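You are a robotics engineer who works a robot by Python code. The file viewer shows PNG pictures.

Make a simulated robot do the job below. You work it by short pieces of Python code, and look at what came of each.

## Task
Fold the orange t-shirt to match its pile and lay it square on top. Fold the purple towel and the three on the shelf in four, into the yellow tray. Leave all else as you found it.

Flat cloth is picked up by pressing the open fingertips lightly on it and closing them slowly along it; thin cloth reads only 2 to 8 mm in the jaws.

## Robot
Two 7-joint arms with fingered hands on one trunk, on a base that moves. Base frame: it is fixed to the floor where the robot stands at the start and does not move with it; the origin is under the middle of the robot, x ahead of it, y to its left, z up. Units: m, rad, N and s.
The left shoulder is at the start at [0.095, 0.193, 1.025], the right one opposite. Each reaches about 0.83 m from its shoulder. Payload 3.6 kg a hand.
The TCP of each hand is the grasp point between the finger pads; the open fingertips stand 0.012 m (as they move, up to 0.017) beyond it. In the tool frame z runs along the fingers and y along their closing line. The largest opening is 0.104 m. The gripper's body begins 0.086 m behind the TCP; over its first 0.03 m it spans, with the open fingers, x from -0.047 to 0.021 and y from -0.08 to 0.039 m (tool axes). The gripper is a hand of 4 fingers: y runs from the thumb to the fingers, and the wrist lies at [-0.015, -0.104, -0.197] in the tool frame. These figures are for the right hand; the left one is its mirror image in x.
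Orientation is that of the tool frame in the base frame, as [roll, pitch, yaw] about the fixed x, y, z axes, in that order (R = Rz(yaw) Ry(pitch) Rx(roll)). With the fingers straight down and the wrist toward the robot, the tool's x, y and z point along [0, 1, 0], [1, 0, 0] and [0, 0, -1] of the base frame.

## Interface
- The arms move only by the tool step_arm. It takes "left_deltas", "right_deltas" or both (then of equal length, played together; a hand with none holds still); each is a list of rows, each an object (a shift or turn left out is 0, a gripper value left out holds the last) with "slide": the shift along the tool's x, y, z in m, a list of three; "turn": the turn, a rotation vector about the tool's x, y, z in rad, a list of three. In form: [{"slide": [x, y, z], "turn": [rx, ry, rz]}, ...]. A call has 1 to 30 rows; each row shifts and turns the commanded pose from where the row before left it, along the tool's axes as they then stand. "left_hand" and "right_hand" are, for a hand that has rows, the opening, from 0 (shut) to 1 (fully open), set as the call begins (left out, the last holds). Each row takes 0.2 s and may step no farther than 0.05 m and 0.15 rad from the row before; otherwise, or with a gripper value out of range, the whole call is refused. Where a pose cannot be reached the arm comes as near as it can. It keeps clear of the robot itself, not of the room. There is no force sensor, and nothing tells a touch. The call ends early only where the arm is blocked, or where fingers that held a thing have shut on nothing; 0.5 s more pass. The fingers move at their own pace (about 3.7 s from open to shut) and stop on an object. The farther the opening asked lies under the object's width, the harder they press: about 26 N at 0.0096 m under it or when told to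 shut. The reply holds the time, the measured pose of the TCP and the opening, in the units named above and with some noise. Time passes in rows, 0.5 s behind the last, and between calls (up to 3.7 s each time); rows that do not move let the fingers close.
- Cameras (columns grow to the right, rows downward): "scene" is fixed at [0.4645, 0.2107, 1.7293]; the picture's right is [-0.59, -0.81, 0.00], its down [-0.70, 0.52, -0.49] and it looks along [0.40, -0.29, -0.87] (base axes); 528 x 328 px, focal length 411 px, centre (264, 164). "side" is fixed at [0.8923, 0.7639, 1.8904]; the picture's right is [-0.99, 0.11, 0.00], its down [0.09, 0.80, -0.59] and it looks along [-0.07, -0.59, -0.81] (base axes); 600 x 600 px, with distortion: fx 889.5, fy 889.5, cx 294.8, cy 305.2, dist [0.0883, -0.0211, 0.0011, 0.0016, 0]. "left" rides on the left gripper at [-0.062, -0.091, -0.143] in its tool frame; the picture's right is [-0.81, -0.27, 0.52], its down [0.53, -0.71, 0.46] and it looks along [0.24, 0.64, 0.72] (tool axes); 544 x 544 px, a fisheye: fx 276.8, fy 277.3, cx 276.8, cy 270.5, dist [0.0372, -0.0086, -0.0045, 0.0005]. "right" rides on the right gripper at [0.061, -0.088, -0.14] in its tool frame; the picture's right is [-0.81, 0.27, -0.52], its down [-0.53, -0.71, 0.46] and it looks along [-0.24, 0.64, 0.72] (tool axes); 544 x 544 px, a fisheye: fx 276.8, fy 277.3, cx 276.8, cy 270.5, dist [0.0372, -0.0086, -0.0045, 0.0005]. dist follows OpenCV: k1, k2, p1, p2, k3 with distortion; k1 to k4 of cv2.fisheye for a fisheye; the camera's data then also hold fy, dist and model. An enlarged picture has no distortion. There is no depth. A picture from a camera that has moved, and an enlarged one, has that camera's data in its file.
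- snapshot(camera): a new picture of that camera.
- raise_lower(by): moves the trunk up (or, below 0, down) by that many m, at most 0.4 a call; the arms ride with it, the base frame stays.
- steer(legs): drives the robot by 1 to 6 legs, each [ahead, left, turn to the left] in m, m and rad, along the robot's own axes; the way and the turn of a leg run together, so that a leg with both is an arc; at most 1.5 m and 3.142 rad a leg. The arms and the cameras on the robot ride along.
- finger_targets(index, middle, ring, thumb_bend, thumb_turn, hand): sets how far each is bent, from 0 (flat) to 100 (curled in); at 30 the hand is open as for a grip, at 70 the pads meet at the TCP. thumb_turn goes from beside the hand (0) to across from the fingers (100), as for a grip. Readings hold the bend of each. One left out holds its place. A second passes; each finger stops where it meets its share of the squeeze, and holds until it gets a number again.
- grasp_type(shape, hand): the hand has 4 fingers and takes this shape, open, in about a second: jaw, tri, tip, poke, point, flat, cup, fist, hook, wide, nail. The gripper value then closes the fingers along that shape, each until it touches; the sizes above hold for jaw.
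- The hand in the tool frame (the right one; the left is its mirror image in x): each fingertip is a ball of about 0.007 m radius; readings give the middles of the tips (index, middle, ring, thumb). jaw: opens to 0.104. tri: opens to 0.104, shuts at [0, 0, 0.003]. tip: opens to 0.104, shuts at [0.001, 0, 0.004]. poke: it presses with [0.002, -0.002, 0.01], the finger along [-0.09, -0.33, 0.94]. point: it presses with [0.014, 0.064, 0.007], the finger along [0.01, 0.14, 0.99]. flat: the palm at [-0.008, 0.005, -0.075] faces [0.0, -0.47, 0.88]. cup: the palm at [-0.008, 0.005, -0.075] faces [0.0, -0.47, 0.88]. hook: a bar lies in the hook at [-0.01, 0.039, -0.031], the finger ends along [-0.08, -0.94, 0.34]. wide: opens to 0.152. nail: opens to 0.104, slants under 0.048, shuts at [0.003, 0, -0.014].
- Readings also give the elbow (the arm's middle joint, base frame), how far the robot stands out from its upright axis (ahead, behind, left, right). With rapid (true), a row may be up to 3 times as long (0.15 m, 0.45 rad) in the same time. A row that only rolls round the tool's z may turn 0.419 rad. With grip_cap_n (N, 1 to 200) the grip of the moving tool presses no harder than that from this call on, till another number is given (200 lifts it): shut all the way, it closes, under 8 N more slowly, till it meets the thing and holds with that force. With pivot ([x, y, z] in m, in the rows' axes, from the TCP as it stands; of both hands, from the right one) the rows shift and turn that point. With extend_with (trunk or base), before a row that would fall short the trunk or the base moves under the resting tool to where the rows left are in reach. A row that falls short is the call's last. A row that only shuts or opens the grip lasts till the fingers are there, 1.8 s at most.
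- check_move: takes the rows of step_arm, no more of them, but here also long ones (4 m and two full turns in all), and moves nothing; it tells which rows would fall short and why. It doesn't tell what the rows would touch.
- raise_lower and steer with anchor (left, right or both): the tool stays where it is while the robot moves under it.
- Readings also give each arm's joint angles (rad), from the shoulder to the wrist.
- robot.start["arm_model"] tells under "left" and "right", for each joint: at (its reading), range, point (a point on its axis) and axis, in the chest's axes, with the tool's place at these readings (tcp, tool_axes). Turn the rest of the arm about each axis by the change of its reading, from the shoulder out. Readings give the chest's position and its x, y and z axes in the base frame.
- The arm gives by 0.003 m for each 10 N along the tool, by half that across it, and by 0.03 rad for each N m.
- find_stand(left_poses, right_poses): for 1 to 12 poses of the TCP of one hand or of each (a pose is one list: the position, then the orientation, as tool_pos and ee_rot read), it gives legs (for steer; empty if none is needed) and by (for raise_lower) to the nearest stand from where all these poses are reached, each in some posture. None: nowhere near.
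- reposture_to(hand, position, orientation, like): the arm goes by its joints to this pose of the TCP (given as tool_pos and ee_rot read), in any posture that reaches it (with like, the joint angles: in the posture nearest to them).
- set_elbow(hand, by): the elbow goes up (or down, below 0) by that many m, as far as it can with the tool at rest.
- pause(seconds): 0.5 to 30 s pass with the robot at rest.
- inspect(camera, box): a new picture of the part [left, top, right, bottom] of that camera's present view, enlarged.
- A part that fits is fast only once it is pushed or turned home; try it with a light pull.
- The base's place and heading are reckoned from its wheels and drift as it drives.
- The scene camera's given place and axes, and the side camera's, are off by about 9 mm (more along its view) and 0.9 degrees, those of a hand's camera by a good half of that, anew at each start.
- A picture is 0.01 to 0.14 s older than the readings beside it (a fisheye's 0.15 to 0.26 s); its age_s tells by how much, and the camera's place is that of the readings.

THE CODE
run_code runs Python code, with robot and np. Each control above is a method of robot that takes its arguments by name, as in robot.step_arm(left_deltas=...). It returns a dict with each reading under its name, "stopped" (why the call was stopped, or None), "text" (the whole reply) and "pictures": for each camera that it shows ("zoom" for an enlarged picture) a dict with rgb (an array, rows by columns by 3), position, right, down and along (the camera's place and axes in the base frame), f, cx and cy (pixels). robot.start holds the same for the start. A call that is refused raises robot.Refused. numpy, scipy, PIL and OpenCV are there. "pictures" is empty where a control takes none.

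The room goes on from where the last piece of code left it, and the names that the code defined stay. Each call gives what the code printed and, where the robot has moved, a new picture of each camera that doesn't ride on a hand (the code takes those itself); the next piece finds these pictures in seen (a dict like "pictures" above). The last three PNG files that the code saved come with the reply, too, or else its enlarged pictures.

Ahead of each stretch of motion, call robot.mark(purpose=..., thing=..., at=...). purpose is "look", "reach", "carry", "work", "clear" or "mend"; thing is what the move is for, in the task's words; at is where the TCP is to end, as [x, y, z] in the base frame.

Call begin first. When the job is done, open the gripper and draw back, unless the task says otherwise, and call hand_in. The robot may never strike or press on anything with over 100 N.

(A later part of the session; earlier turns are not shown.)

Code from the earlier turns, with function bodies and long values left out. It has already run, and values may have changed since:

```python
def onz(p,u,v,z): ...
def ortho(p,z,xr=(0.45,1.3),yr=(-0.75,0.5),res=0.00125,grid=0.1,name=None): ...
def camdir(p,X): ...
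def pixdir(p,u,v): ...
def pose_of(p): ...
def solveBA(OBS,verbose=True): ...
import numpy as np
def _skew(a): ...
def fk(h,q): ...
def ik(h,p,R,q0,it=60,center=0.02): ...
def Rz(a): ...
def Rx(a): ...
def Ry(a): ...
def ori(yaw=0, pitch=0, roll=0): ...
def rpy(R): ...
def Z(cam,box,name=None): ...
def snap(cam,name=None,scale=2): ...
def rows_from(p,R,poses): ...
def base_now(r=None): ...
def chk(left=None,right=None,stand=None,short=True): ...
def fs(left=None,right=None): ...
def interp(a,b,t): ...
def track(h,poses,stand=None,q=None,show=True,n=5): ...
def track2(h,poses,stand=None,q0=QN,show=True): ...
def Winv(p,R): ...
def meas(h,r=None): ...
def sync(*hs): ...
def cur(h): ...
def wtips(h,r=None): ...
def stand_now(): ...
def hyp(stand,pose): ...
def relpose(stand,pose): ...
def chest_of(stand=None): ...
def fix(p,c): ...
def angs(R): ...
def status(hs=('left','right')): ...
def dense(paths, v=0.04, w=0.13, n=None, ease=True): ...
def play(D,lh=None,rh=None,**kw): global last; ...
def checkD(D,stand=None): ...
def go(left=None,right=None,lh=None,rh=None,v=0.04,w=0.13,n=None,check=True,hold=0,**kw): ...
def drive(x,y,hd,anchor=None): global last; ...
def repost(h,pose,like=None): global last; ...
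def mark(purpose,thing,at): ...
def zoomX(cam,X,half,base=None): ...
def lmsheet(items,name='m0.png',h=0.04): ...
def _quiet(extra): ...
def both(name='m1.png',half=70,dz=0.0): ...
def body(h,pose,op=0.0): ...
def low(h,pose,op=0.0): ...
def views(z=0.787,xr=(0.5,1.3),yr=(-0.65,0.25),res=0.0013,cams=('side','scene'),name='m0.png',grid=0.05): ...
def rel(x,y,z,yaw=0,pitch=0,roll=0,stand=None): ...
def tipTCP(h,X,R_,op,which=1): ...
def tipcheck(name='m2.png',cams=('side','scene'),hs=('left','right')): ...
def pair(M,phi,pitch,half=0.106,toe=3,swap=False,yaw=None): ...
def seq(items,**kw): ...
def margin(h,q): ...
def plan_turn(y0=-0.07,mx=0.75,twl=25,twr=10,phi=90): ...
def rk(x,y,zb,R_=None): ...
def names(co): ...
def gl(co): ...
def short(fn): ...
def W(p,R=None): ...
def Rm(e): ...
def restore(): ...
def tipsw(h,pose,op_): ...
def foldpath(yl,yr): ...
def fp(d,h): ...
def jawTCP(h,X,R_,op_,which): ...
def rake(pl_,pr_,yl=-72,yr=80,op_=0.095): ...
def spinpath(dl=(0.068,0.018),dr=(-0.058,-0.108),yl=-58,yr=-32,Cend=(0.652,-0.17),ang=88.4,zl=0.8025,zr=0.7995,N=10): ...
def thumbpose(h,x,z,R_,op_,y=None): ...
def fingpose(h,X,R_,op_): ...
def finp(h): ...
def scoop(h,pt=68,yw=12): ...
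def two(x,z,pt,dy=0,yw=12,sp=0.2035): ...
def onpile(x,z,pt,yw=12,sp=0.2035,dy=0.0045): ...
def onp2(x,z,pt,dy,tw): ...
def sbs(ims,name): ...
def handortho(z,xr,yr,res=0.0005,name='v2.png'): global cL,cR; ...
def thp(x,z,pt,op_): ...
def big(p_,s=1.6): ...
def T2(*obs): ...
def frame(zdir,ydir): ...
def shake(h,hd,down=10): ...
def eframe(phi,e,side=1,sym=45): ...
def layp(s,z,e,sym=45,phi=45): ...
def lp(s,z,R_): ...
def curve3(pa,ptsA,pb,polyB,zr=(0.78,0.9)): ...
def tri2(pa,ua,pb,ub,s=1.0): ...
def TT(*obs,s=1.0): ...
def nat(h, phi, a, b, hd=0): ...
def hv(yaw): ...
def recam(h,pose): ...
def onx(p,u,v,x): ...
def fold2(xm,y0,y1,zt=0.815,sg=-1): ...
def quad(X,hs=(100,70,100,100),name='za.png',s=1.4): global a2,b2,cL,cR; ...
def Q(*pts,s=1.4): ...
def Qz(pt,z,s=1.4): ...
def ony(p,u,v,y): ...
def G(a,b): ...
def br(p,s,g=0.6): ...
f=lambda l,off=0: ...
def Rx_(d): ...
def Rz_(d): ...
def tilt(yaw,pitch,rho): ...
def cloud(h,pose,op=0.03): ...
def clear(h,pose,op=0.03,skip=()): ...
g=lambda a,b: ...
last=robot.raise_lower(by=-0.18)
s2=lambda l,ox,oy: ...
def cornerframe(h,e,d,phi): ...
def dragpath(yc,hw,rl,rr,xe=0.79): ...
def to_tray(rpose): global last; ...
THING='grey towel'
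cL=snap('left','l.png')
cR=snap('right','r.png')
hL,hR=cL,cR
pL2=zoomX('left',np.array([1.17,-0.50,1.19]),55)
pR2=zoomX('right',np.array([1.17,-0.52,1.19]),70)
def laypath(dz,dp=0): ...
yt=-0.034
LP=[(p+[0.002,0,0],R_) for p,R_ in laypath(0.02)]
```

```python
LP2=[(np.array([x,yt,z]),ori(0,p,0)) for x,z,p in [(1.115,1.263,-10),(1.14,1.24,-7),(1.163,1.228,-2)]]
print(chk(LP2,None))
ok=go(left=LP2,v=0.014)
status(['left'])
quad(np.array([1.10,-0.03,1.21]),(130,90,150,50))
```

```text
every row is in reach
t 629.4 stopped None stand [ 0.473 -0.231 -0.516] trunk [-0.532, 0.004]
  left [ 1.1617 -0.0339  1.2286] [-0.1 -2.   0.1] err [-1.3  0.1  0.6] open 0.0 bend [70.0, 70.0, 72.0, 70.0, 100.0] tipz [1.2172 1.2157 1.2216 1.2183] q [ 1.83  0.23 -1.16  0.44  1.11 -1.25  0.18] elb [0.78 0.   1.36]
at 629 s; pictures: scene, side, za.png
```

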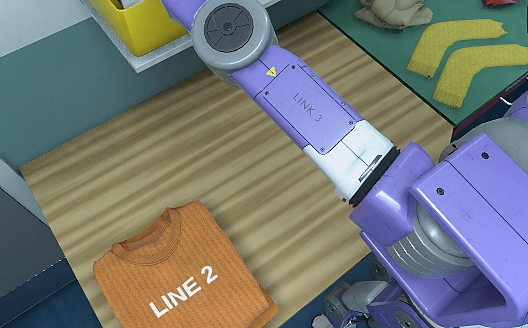

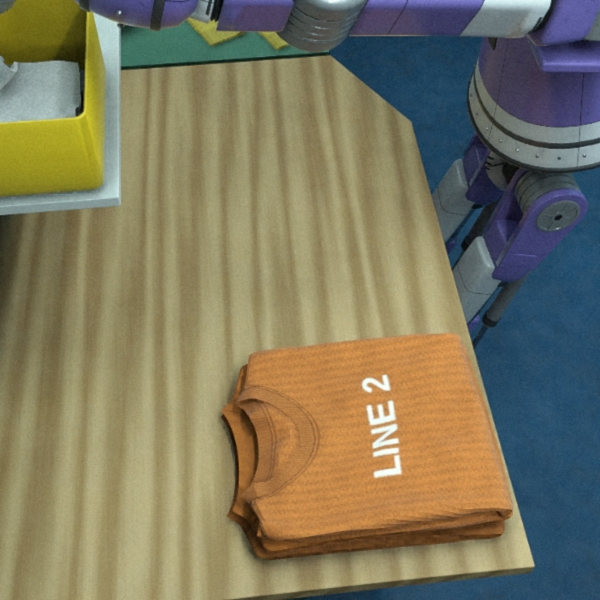

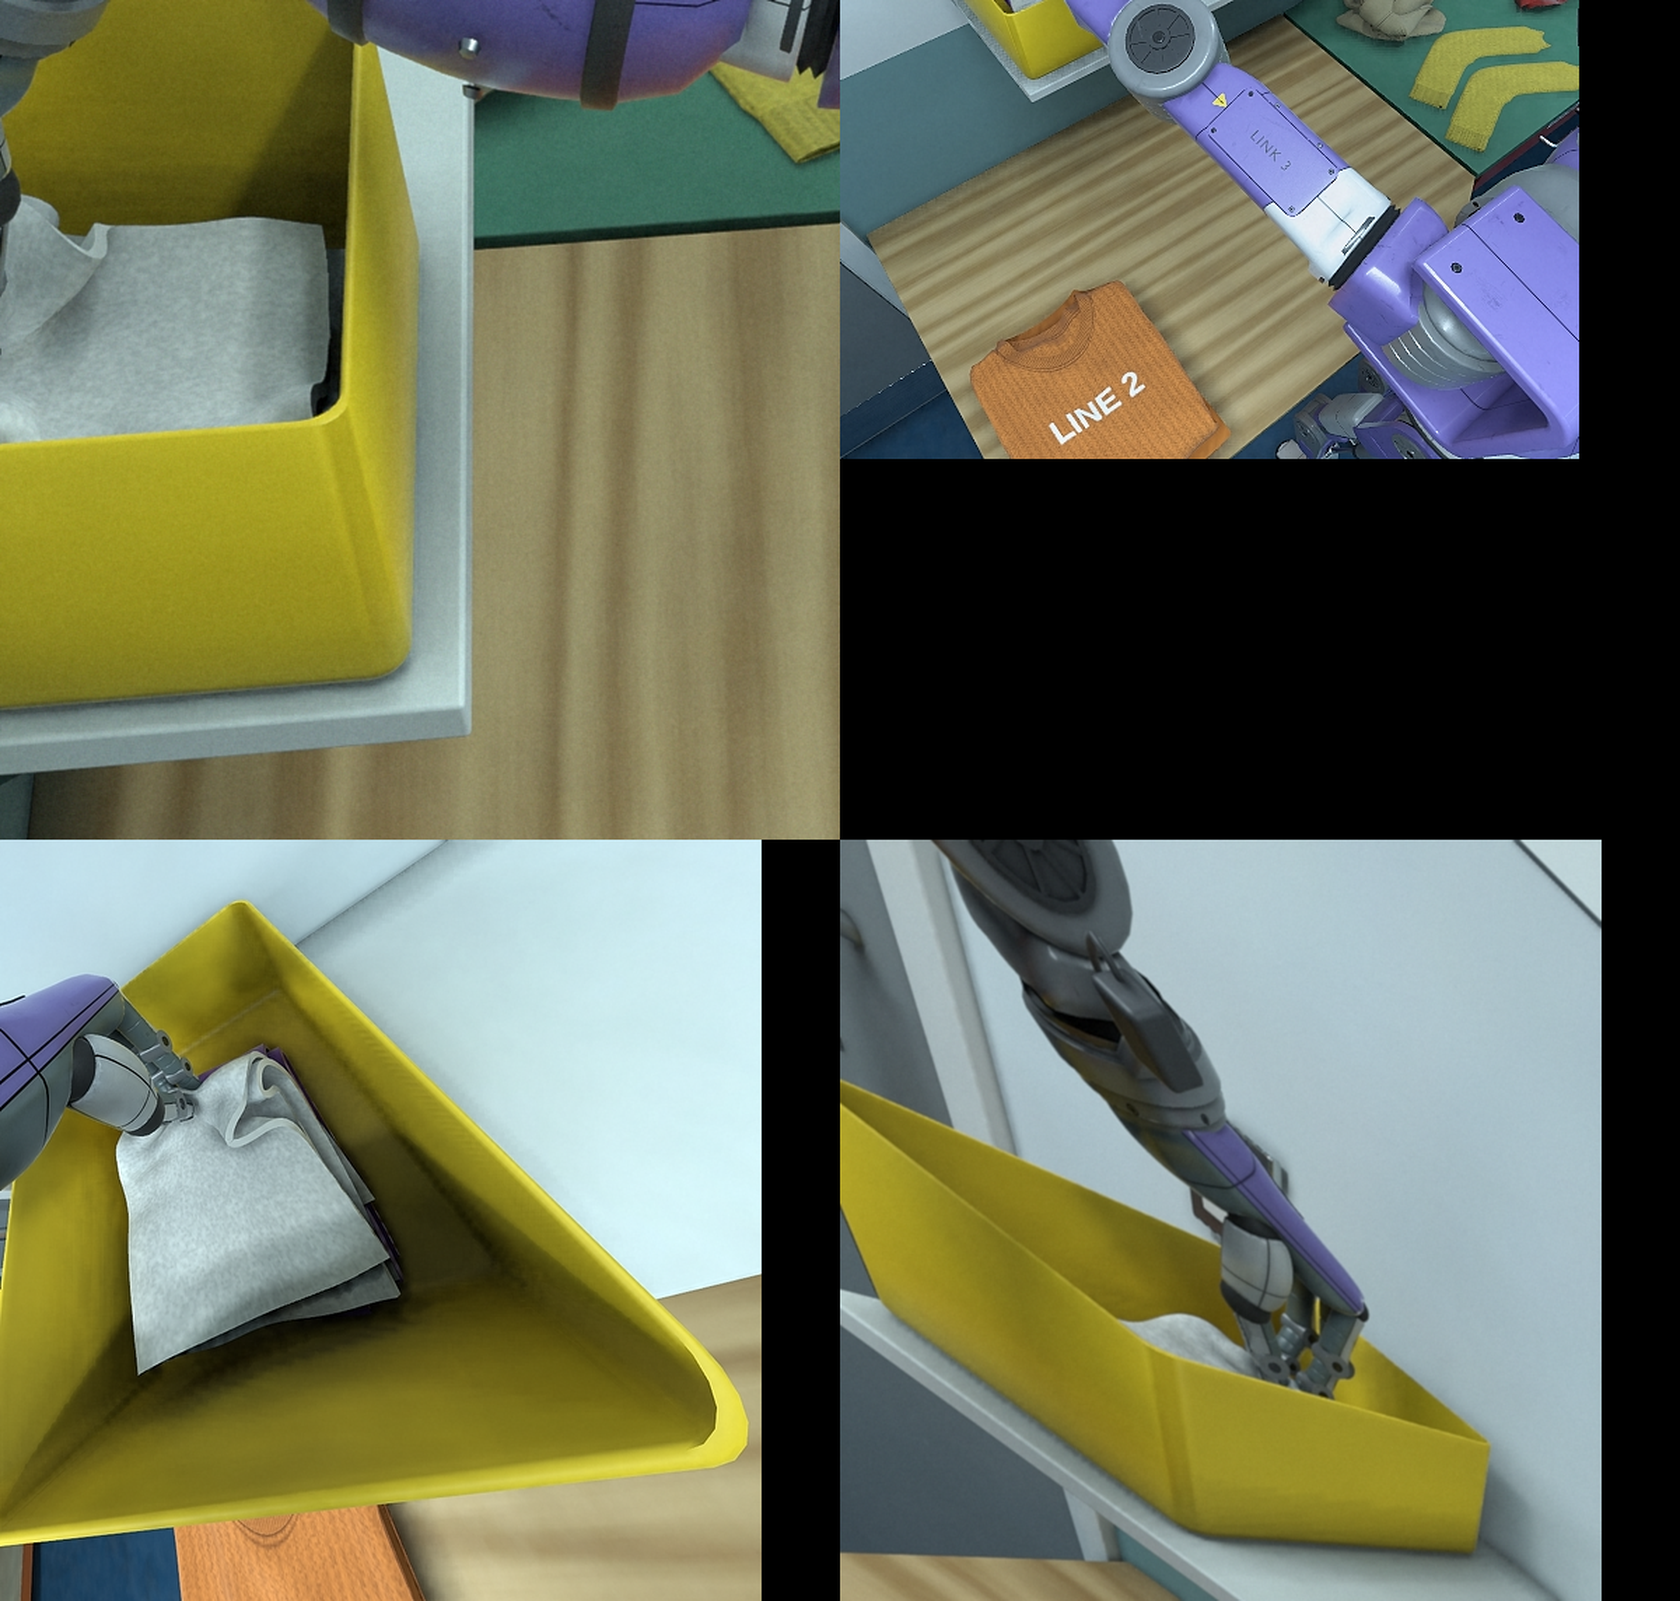

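```python
mark('clear','grey towel',[1.167,yt,1.232])
ok=go(left=[(np.array([1.167,yt,1.232]),ori(0,6,0))],lh=0.33,n=7)
status(['left'])
zz=zoomX('left',np.array([1.14,-0.04,1.21]),130); z1=zoomX('side',np.array([1.12,-0.05,1.21]),80); sbs([big(zz,1.6),big(z1,1.4)],'zb.png')
```

```text
t 630.9 stopped None stand [ 0.473 -0.231 -0.516] trunk [-0.532, 0.004]
  left [ 1.166  -0.0343  1.2326] [ 0.1  5.8 -0. ] err [-1.  -0.3  0.6] open 0.0355 bend [56.0, 57.0, 57.0, 56.0, 100.0] tipz [1.2241 1.2234 1.2266 1.22  ] q [ 1.78  0.41 -1.25  0.81  1.09 -1.17  0.4 ] elb [0.78 0.06 1.34]
at 631 s; pictures: scene, side, zb.png
```

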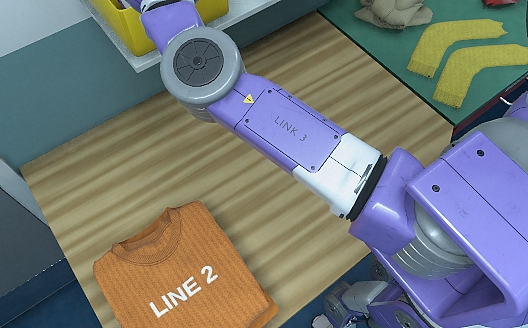

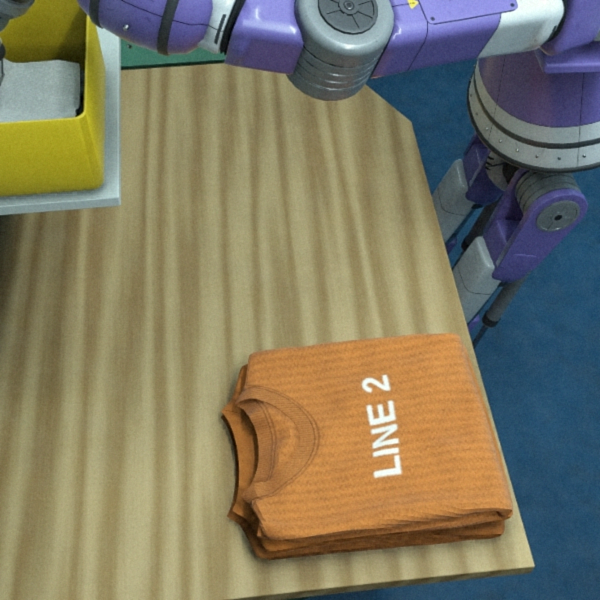

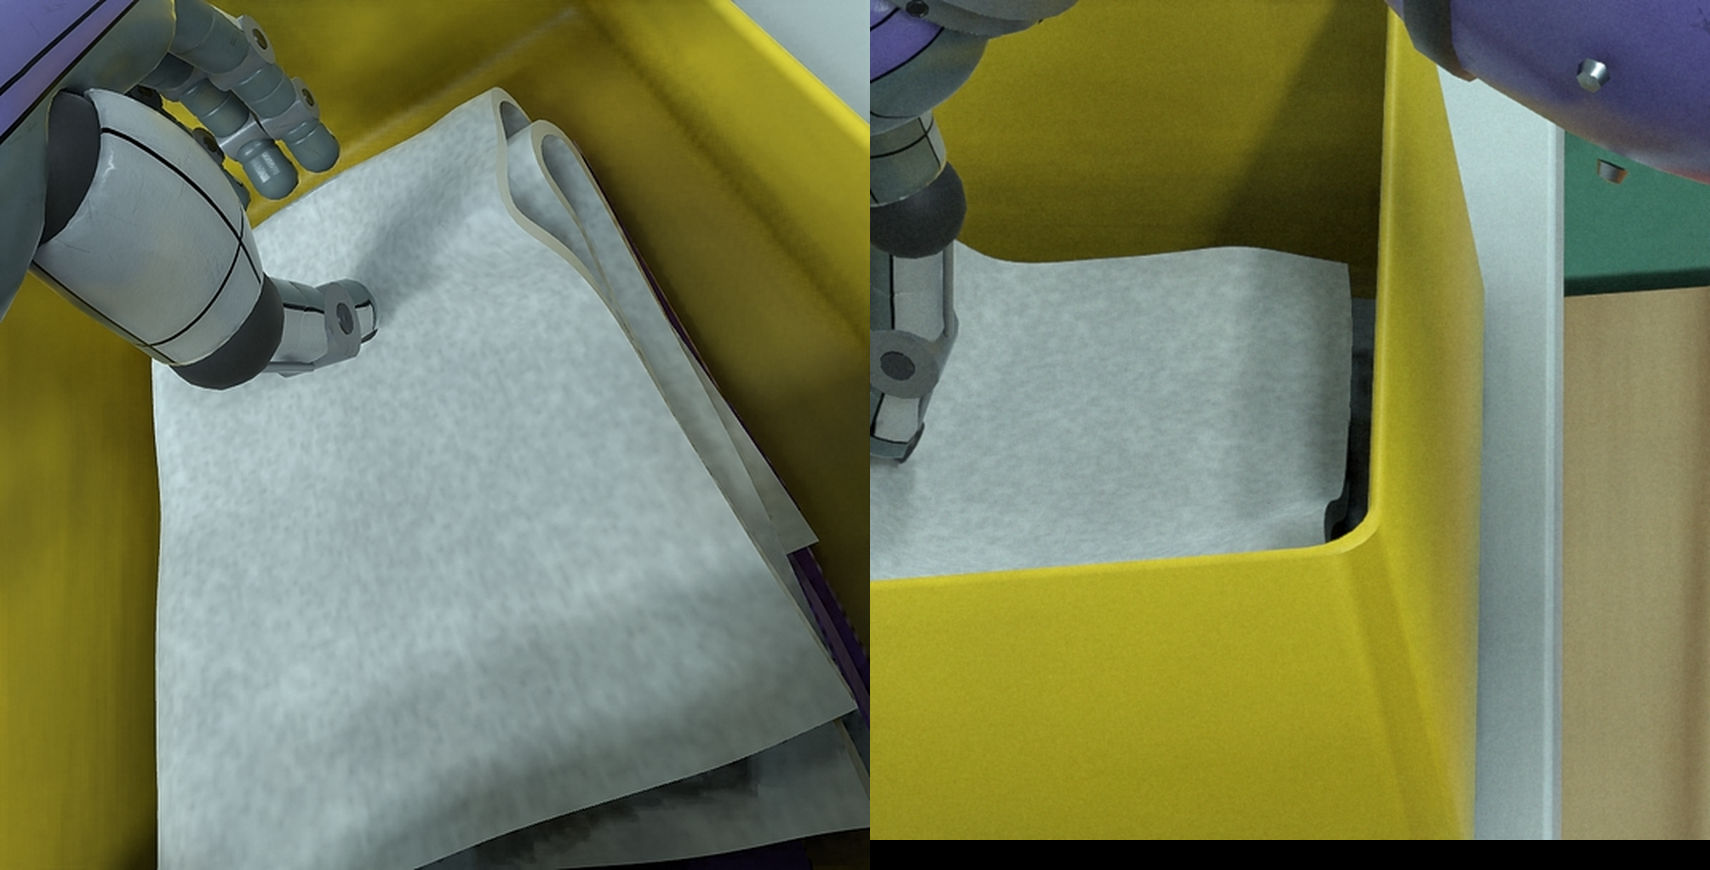

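```python
mark('clear','grey towel',[1.15,-0.04,1.318])
ok=go(left=[(np.array([1.168,yt,1.26]),ori(0,10,0)),(np.array([1.15,-0.04,1.318]),ori(0,14,0))],v=0.025)
status(['left'])
cL=snap('left'); ortho(cL,1.212,(0.98,1.26),(-0.16,0.10),0.0004,0.05,name='o.png')
z1=zoomX('left',np.array([1.10,-0.04,1.205]),100); z2=zoomX('side',np.array([1.10,-0.05,1.21]),80); sbs([br(z1,1.6,0.8),big(z2,1.4)],'zb.png')
pL3=zoomX('left',np.array([1.17,-0.50,1.19]),70)
```

```text
t 632.3 stopped None stand [ 0.473 -0.231 -0.516] trunk [-0.532, 0.004]
  left [ 1.1486 -0.0392  1.3185] [ 0.2 14.2 -0.1] err [-1.4  0.8  0.5] open 0.0355 bend [56.0, 57.0, 57.0, 56.0, 100.0] tipz [1.3137 1.3129 1.316  1.3023] q [ 1.86  0.5  -1.2   1.04  1.01 -1.23  0.52] elb [0.76 0.09 1.36]
at 632 s; pictures: scene, side, o.png, zb.png
```

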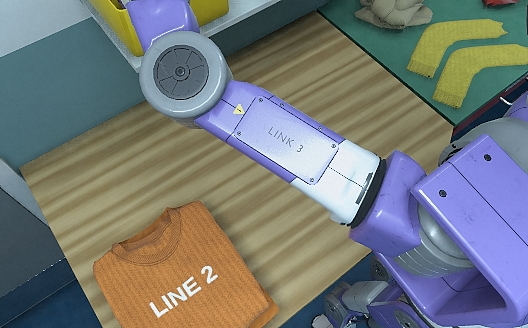

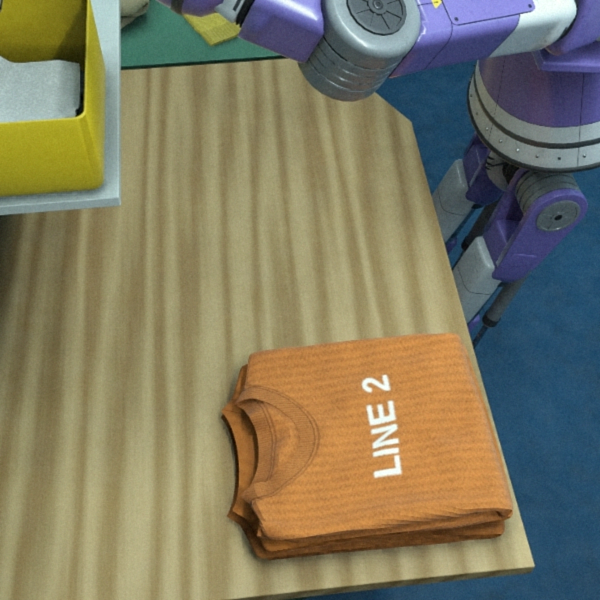

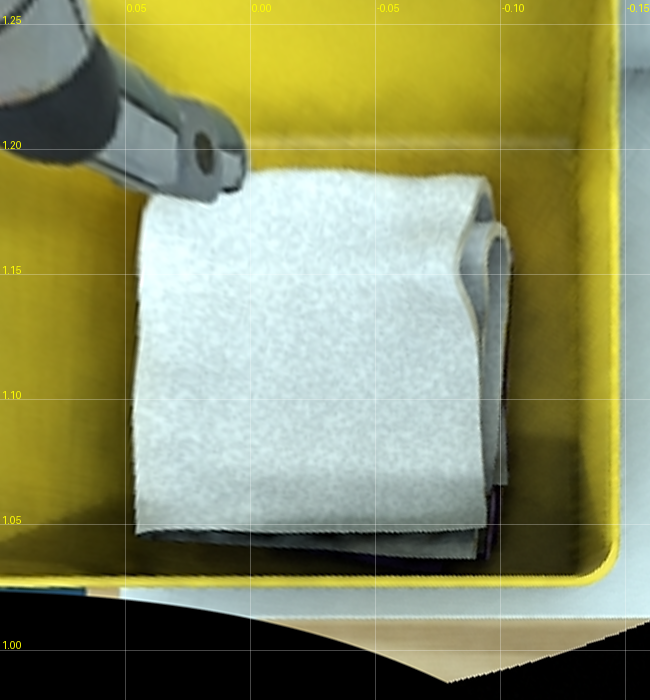

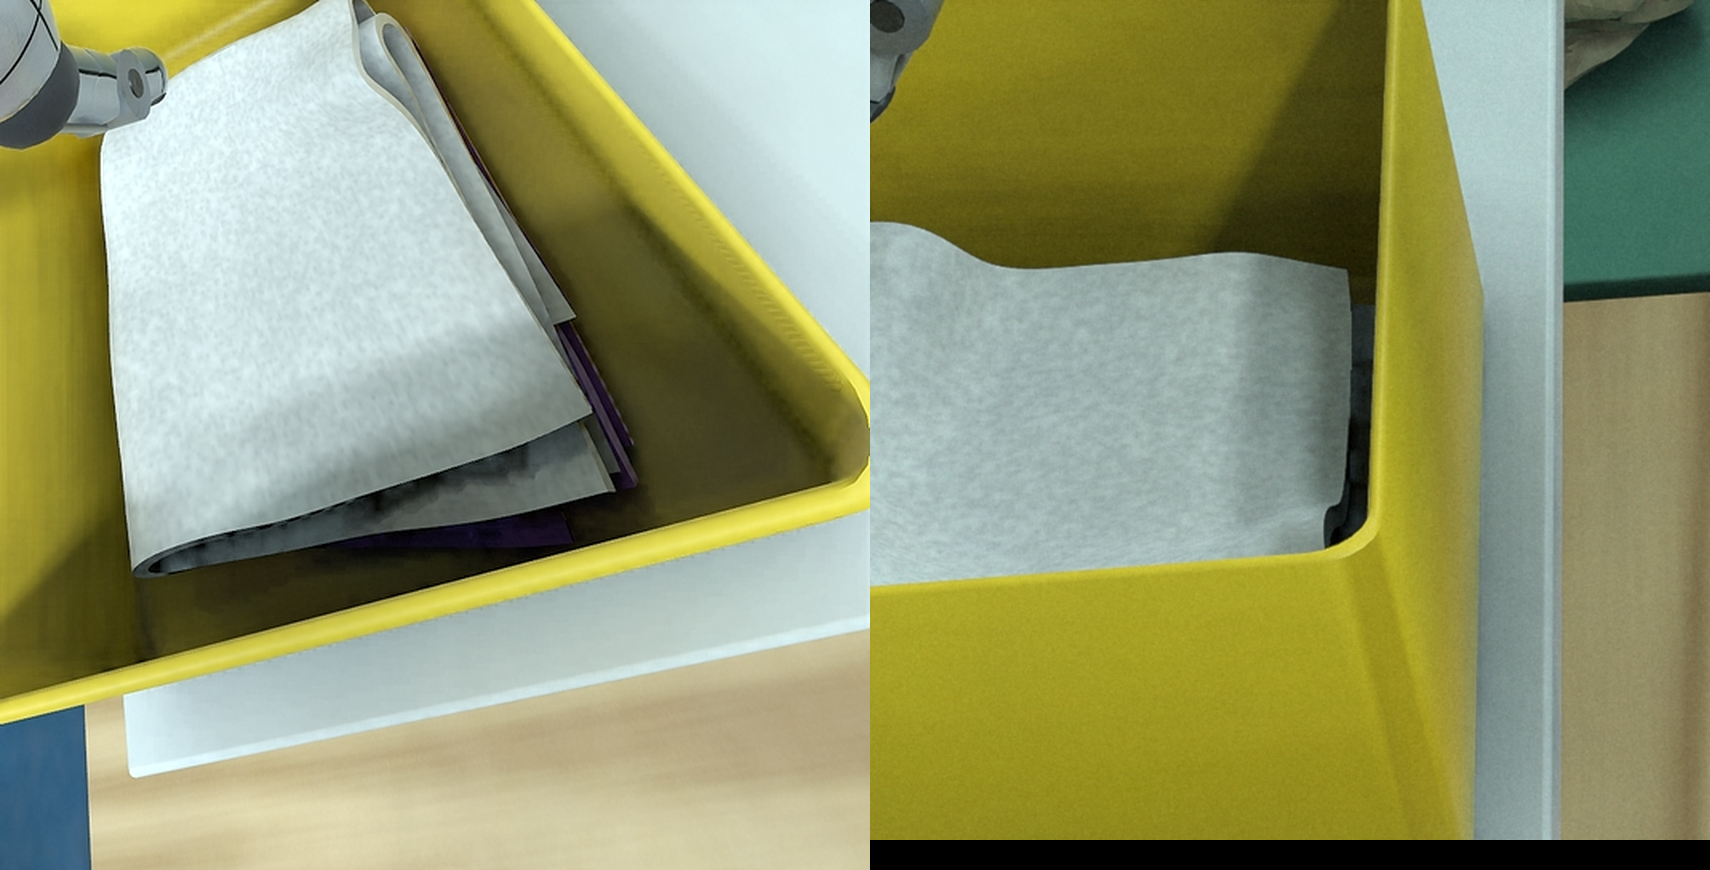

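```python
print('grey top corner',TT((z1,(591/1.6,412/1.6)),(z2,((1347-870)/1.4,269/1.4))))
g=lambda a,b: TT((pL2,f([a])[0]),(pR2,f([b],870)[0]))
print('P1',g((173,818),(885,228))); print('P2',g((296,546),(1603,413))); print('P3',g((592,648),(1217,695))); print('P4?',g((340,770),(968,428)))
print('front edge');c=curve3(pL2,f([(200,806),(235,792),(262,770),(285,745),(310,730),(328,718)]),pR2,f([(885,230),(915,270),(950,310),(978,332),(992,312),(1015,315),(1045,345),(1070,372)],870),zr=(1.16,1.25))
print('left edge');c=curve3(pL2,f([(158,800),(140,785),(133,750),(140,712)]),pR2,f([(885,228),(940,224),(1000,217),(1045,215),(1100,224),(1180,243),(1280,250)],870),zr=(1.16,1.25))
pR3=zoomX('right',np.array([1.17,-0.44,1.18]),40)
sbs([big(pL3,1.6),big(pR3,1.6)],'za.png')
```

```text
grey top corner (array([ 1.0513, -0.0938,  1.2117]), array([2.2, 2.2]))
P1 (array([ 1.1395, -0.3813,  1.1747]), array([0.5, 0.5]))
P2 (array([ 1.266 , -0.5703,  1.208 ]), array([0.5, 0.5]))
P3 (array([ 1.066 , -0.5423,  1.1786]), array([0.5, 0.5]))
P4? (array([ 1.0934, -0.4458,  1.1747]), array([0.6, 0.6]))
front edge
(125.0, 503.75) [ 1.1345 -0.3959  1.174 ] 0.0
(146.875, 495.0) [ 1.1271 -0.4128  1.174 ] 3.7
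(163.75, 481.25) [ 1.1029 -0.4038  1.2025] 0.1
(178.125, 465.625) [ 1.1174 -0.4317  1.1945] 0.2
(193.75, 456.25) [ 1.1088 -0.4366  1.202 ] 0.4
(205.0, 448.75) [ 1.1038 -0.4407  1.207 ] 0.8
left edge
(98.75, 500.0) [ 1.1612 -0.3881  1.176 ] 0.4
(87.5, 490.625) [ 1.1857 -0.3941  1.176 ] 0.3
(83.125, 468.75) [ 1.2244 -0.4186  1.176 ] 0.3
(87.5, 445.0) [ 1.2488 -0.4431  1.1835] 0.3
Traceback (most recent call last):
  File "code248", line 7, in <module>
    sbs([big(pL3,1.6),big(pR3,1.6)],'za.png')
         ~~~^^^^^^^^^
  File "code157", line 3, in big
    def big(p_,s=1.6): return Image.fromarray(p_['rgb']).resize((int(p_['rgb'].shape[1]*s),int(p_['rgb'].shape[0]*s)),Image.LANCZOS)
                                              ~~^^^^^^^
TypeError: 'NoneType' object is not subscriptable
at 632 s; pictures: 1926_zoom.png
```

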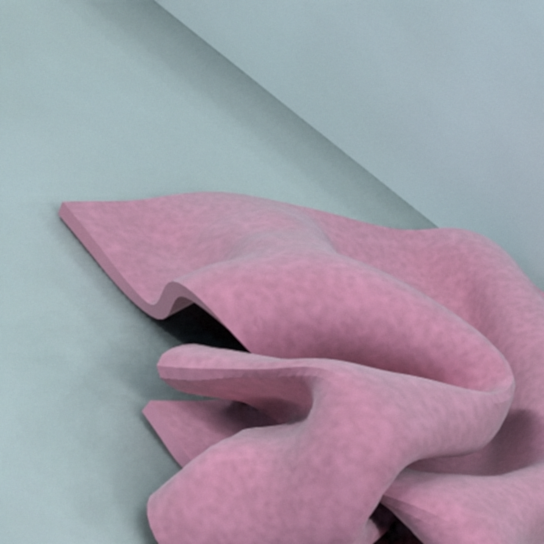

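```python
mark('reach','pink towel',[1.135,-0.405,1.235])
drive(0.485,-0.52,0)
ok=go(left=[(np.array([1.135,-0.405,1.235]),ori(-18,3,0))],lh=0.385,v=0.03)
status()
cL=snap('left','l.png'); cR=snap('right','r.png')
ortho(cL,1.175,(1.05,1.28),(-0.62,-0.33),0.00035,0.02,name='o.png')
```

```text
t 637.2 stopped None stand [ 0.487 -0.52   0.   ] trunk [-0.532, 0.004]
  left [ 1.1345 -0.4047  1.2346] [-17.9   2.8   0.2] err [-0.5  0.3 -0.4] open 0.0391 bend [55.0, 55.0, 55.0, 55.0, 100.0] tipz [1.2249 1.2245 1.2273 1.2237] q [ 1.74  0.41 -1.18  1.03  1.19 -1.26  0.27] elb [ 0.79 -0.23  1.33]
  right [ 0.9319 -0.912   1.339 ] [ 9.8 15.1  0.2] err [0.1 0.5 0.4] open 0.0358 bend [57.0, 57.0, 57.0, 56.0, 100.0] tipz [1.3338 1.3357 1.3387 1.3226] q [ 1.4   1.35 -0.54  1.77  1.47 -1.41  0.19] elb [ 0.58 -1.01  1.31]
at 637 s; pictures: scene, side, l.png, r.png, o.png
```

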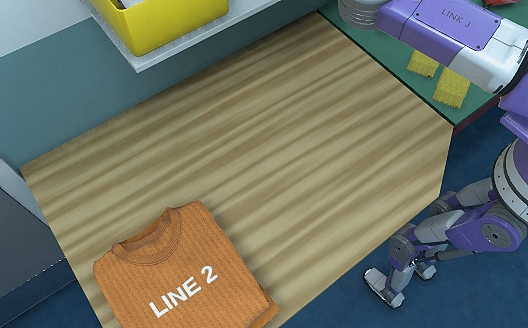

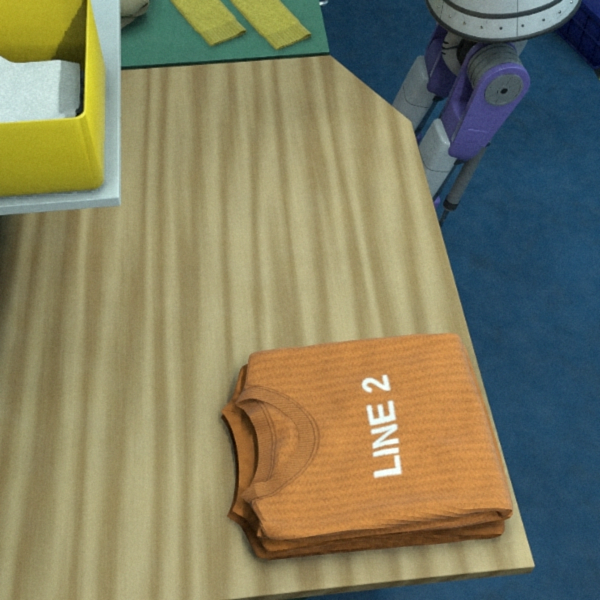

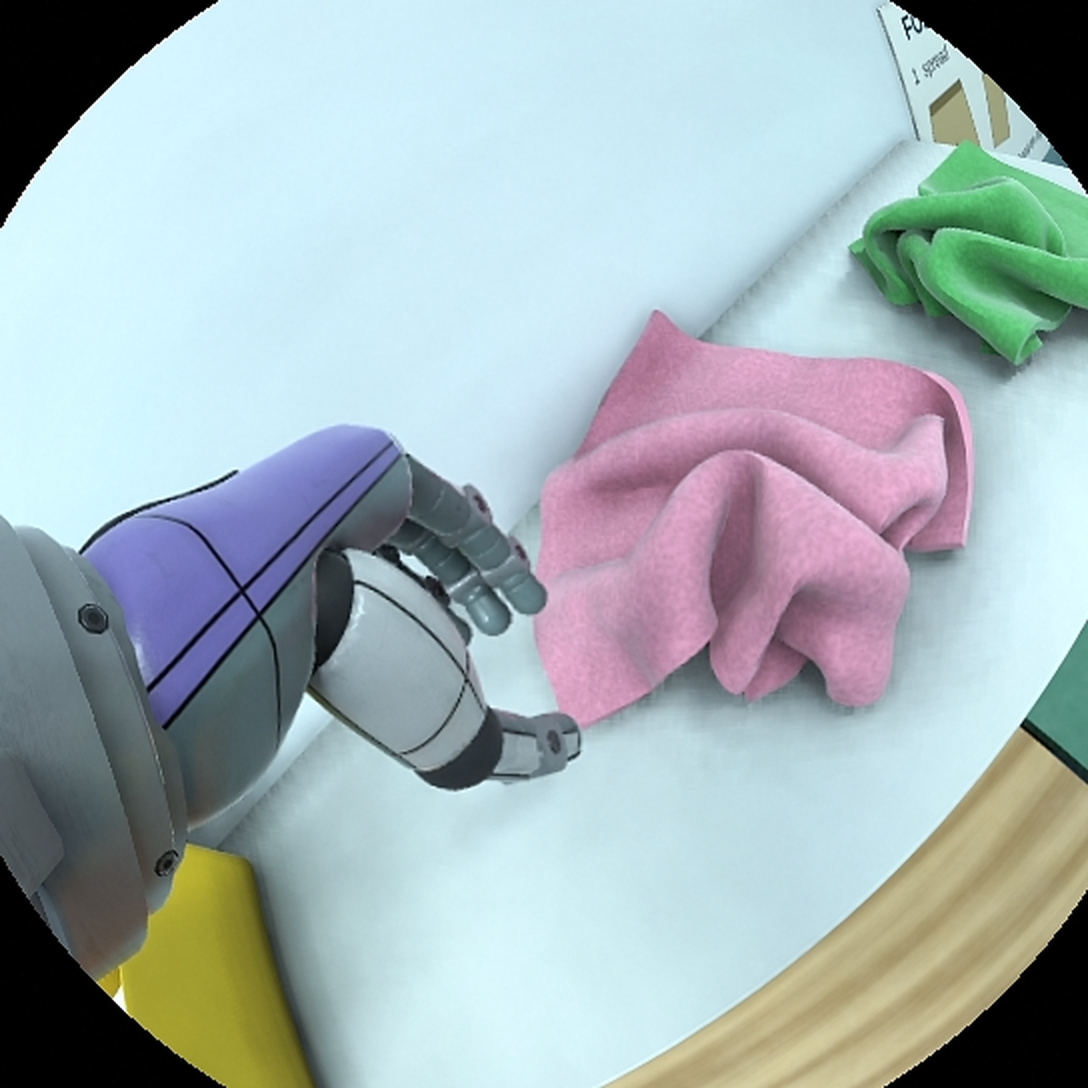

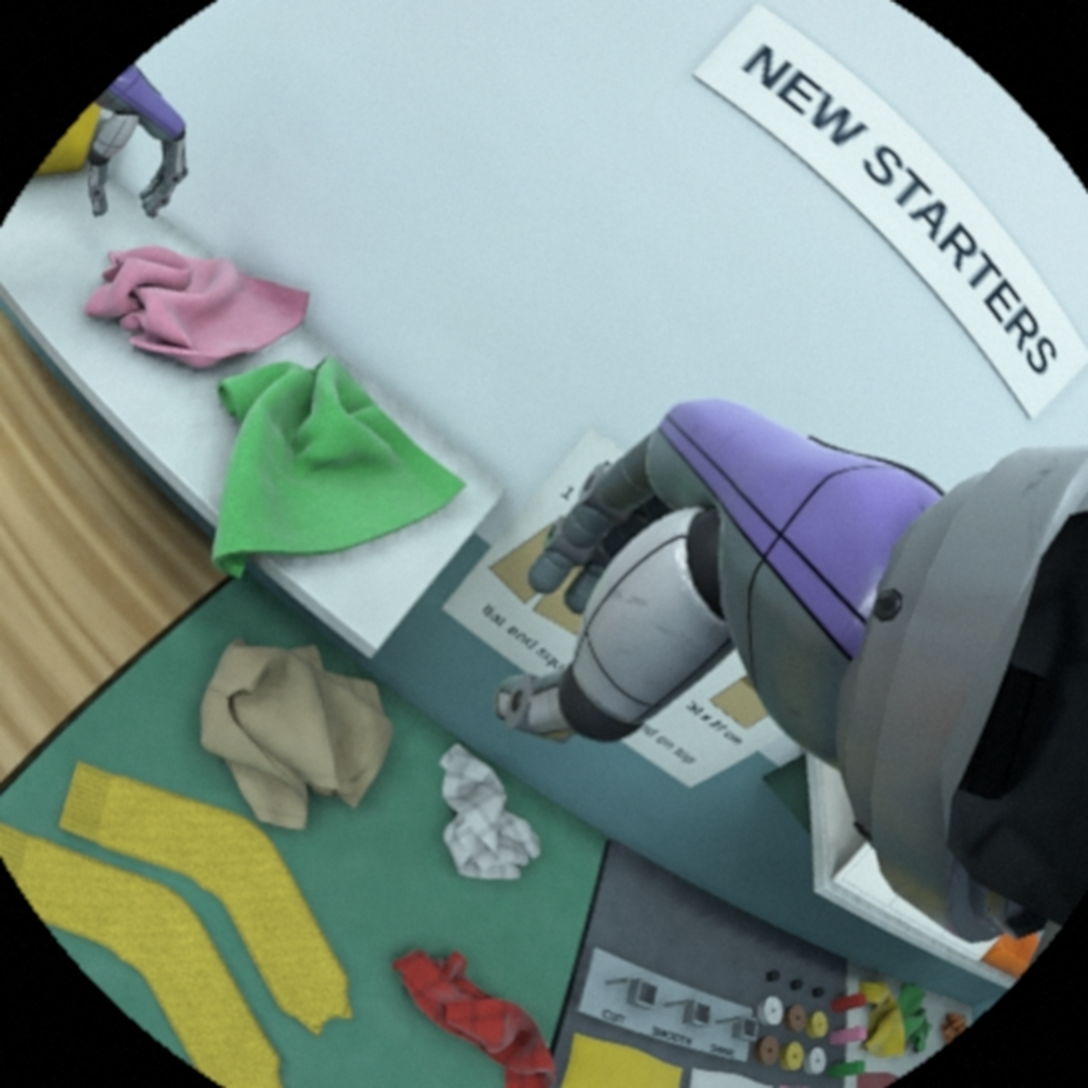

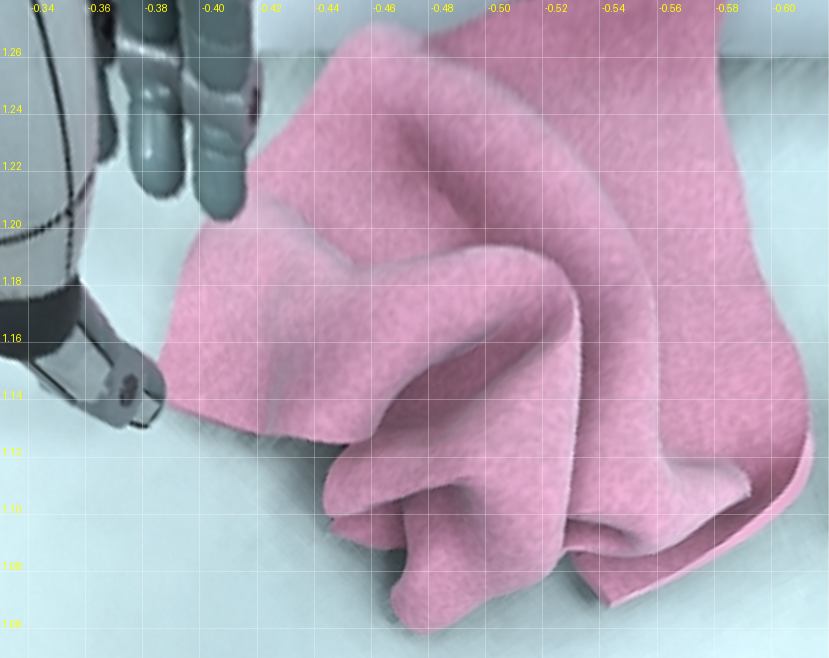

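```python
grR=zoomX('right',np.array([1.13,-0.76,1.18]),85); grL=zoomX('left',np.array([1.16,-0.76,1.19]),70)
P=np.array([1.147,-0.409,1.181]); Rp=ori(-18,2.5,0)
mark('reach','pink towel',list(P))
ok=go(left=[(P,Rp)],v=0.013)
status(['left'])
ok=go(left=[(P,Rp)],lh=0.0,n=7,hold=2)
status(['left'])
mark('carry','pink towel',[1.12,-0.40,1.235])
ok=go(left=[(np.array([1.12,-0.40,1.235]),ori(-14,18,0))],v=0.015)
status(['left'])
zl=zoomX('left',np.array([1.125,-0.41,1.22]),100); zr=zoomX('right',np.array([1.13,-0.42,1.21]),40)
sbs([big(zl,1.6),big(zr,1.6)],'zb.png')
```

```text
t 639.0 stopped None stand [ 0.487 -0.52   0.   ] trunk [-0.532, 0.004]
  left [ 1.1469 -0.4082  1.1832] [-17.8   2.5  -0.1] err [-0.1  0.8  2.2] open 0.04 bend [55.0, 55.0, 55.0, 54.0, 100.0] tipz [1.173  1.174  1.1756 1.1725] q [ 1.66  0.39 -1.21  0.98  1.17 -1.16  0.26] elb [ 0.79 -0.24  1.31]
t 642.9 stopped None stand [ 0.487 -0.52   0.   ] trunk [-0.532, 0.004]
  left [ 1.1472 -0.4084  1.1848] [-17.8   2.8  -0. ] err [0.2 0.6 3.8] open 0.0 bend [69.0, 70.0, 72.0, 70.0, 100.0] tipz [1.1744 1.1734 1.178  1.1736] q [ 1.67  0.39 -1.21  0.98  1.17 -1.16  0.26] elb [ 0.79 -0.24  1.31]
t 644.5 stopped None stand [ 0.487 -0.52   0.   ] trunk [-0.532, 0.004]
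  left [ 1.1197 -0.3996  1.2352] [-13.9  18.   -0.2] err [-0.3  0.4  0.2] open 0.0 bend [69.0, 70.0, 72.0, 70.0, 100.0] tipz [1.2249 1.2254 1.2281 1.2216] q [ 1.62  0.63 -1.17  1.48  0.94 -1.09  0.62] elb [ 0.76 -0.17  1.3 ]
at 645 s; pictures: scene, side, zb.png
```

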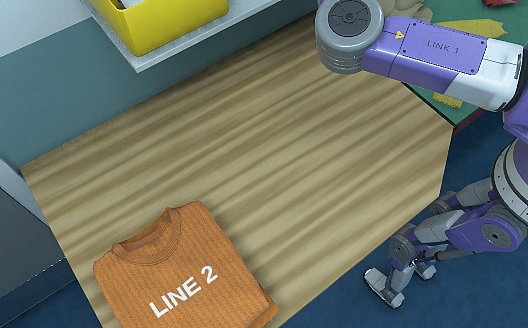

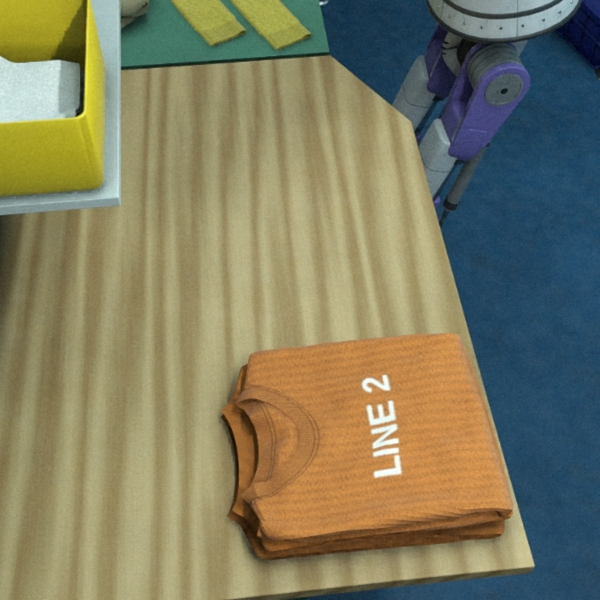

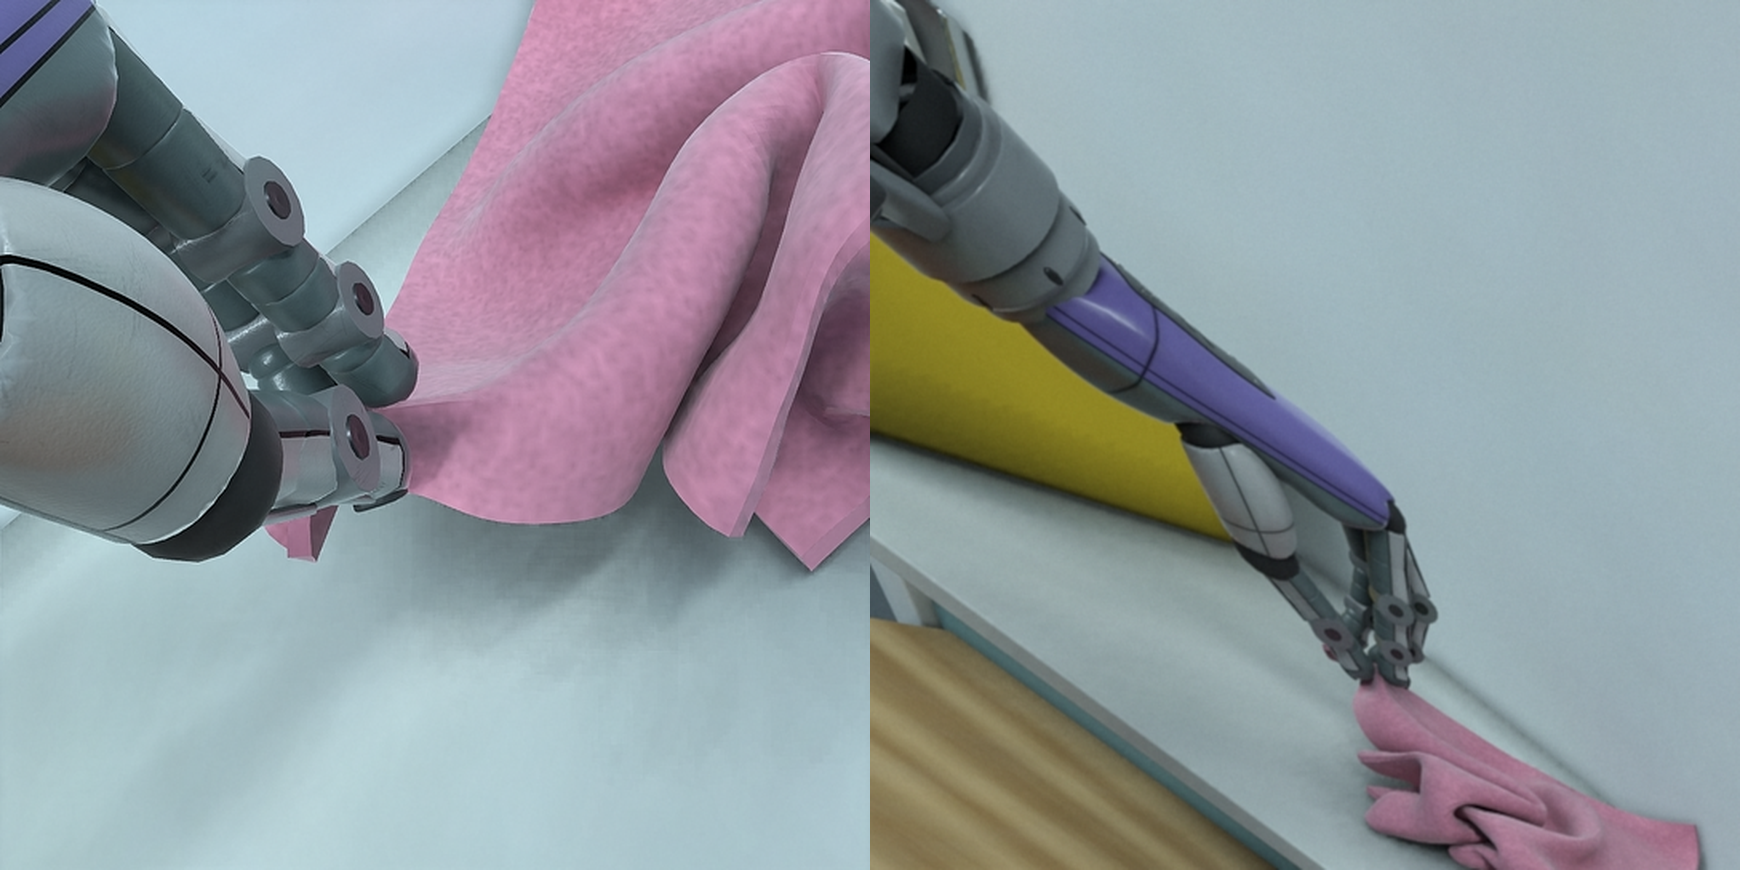

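```python
mark('carry','pink towel',[1.01,-0.40,1.385])
ok=go(left=[(np.array([1.06,-0.40,1.32]),ori(-6,38,0)),(np.array([1.01,-0.40,1.385]),ori(0,48,0))],v=0.022)
status(['left'])
zl=zoomX('left',np.array([1.10,-0.45,1.24]),120); zr=zoomX('right',np.array([1.10,-0.45,1.26]),75)
sbs([big(zl,1.6),big(zr,1.6)],'zb.png')
```

```text
t 647.4 stopped None stand [ 0.487 -0.52   0.   ] trunk [-0.532, 0.004]
  left [ 1.0098 -0.3992  1.3846] [ 0.  48.  -0.4] err [-0.2  0.8 -0.4] open 0.0 bend [68.0, 70.0, 72.0, 70.0, 100.0] tipz [1.3772 1.378  1.377  1.3683] q [ 1.7   0.78 -1.09  2.17  0.41 -1.48  1.17] elb [ 0.73 -0.13  1.32]
at 648 s; pictures: scene, side, zb.png
```

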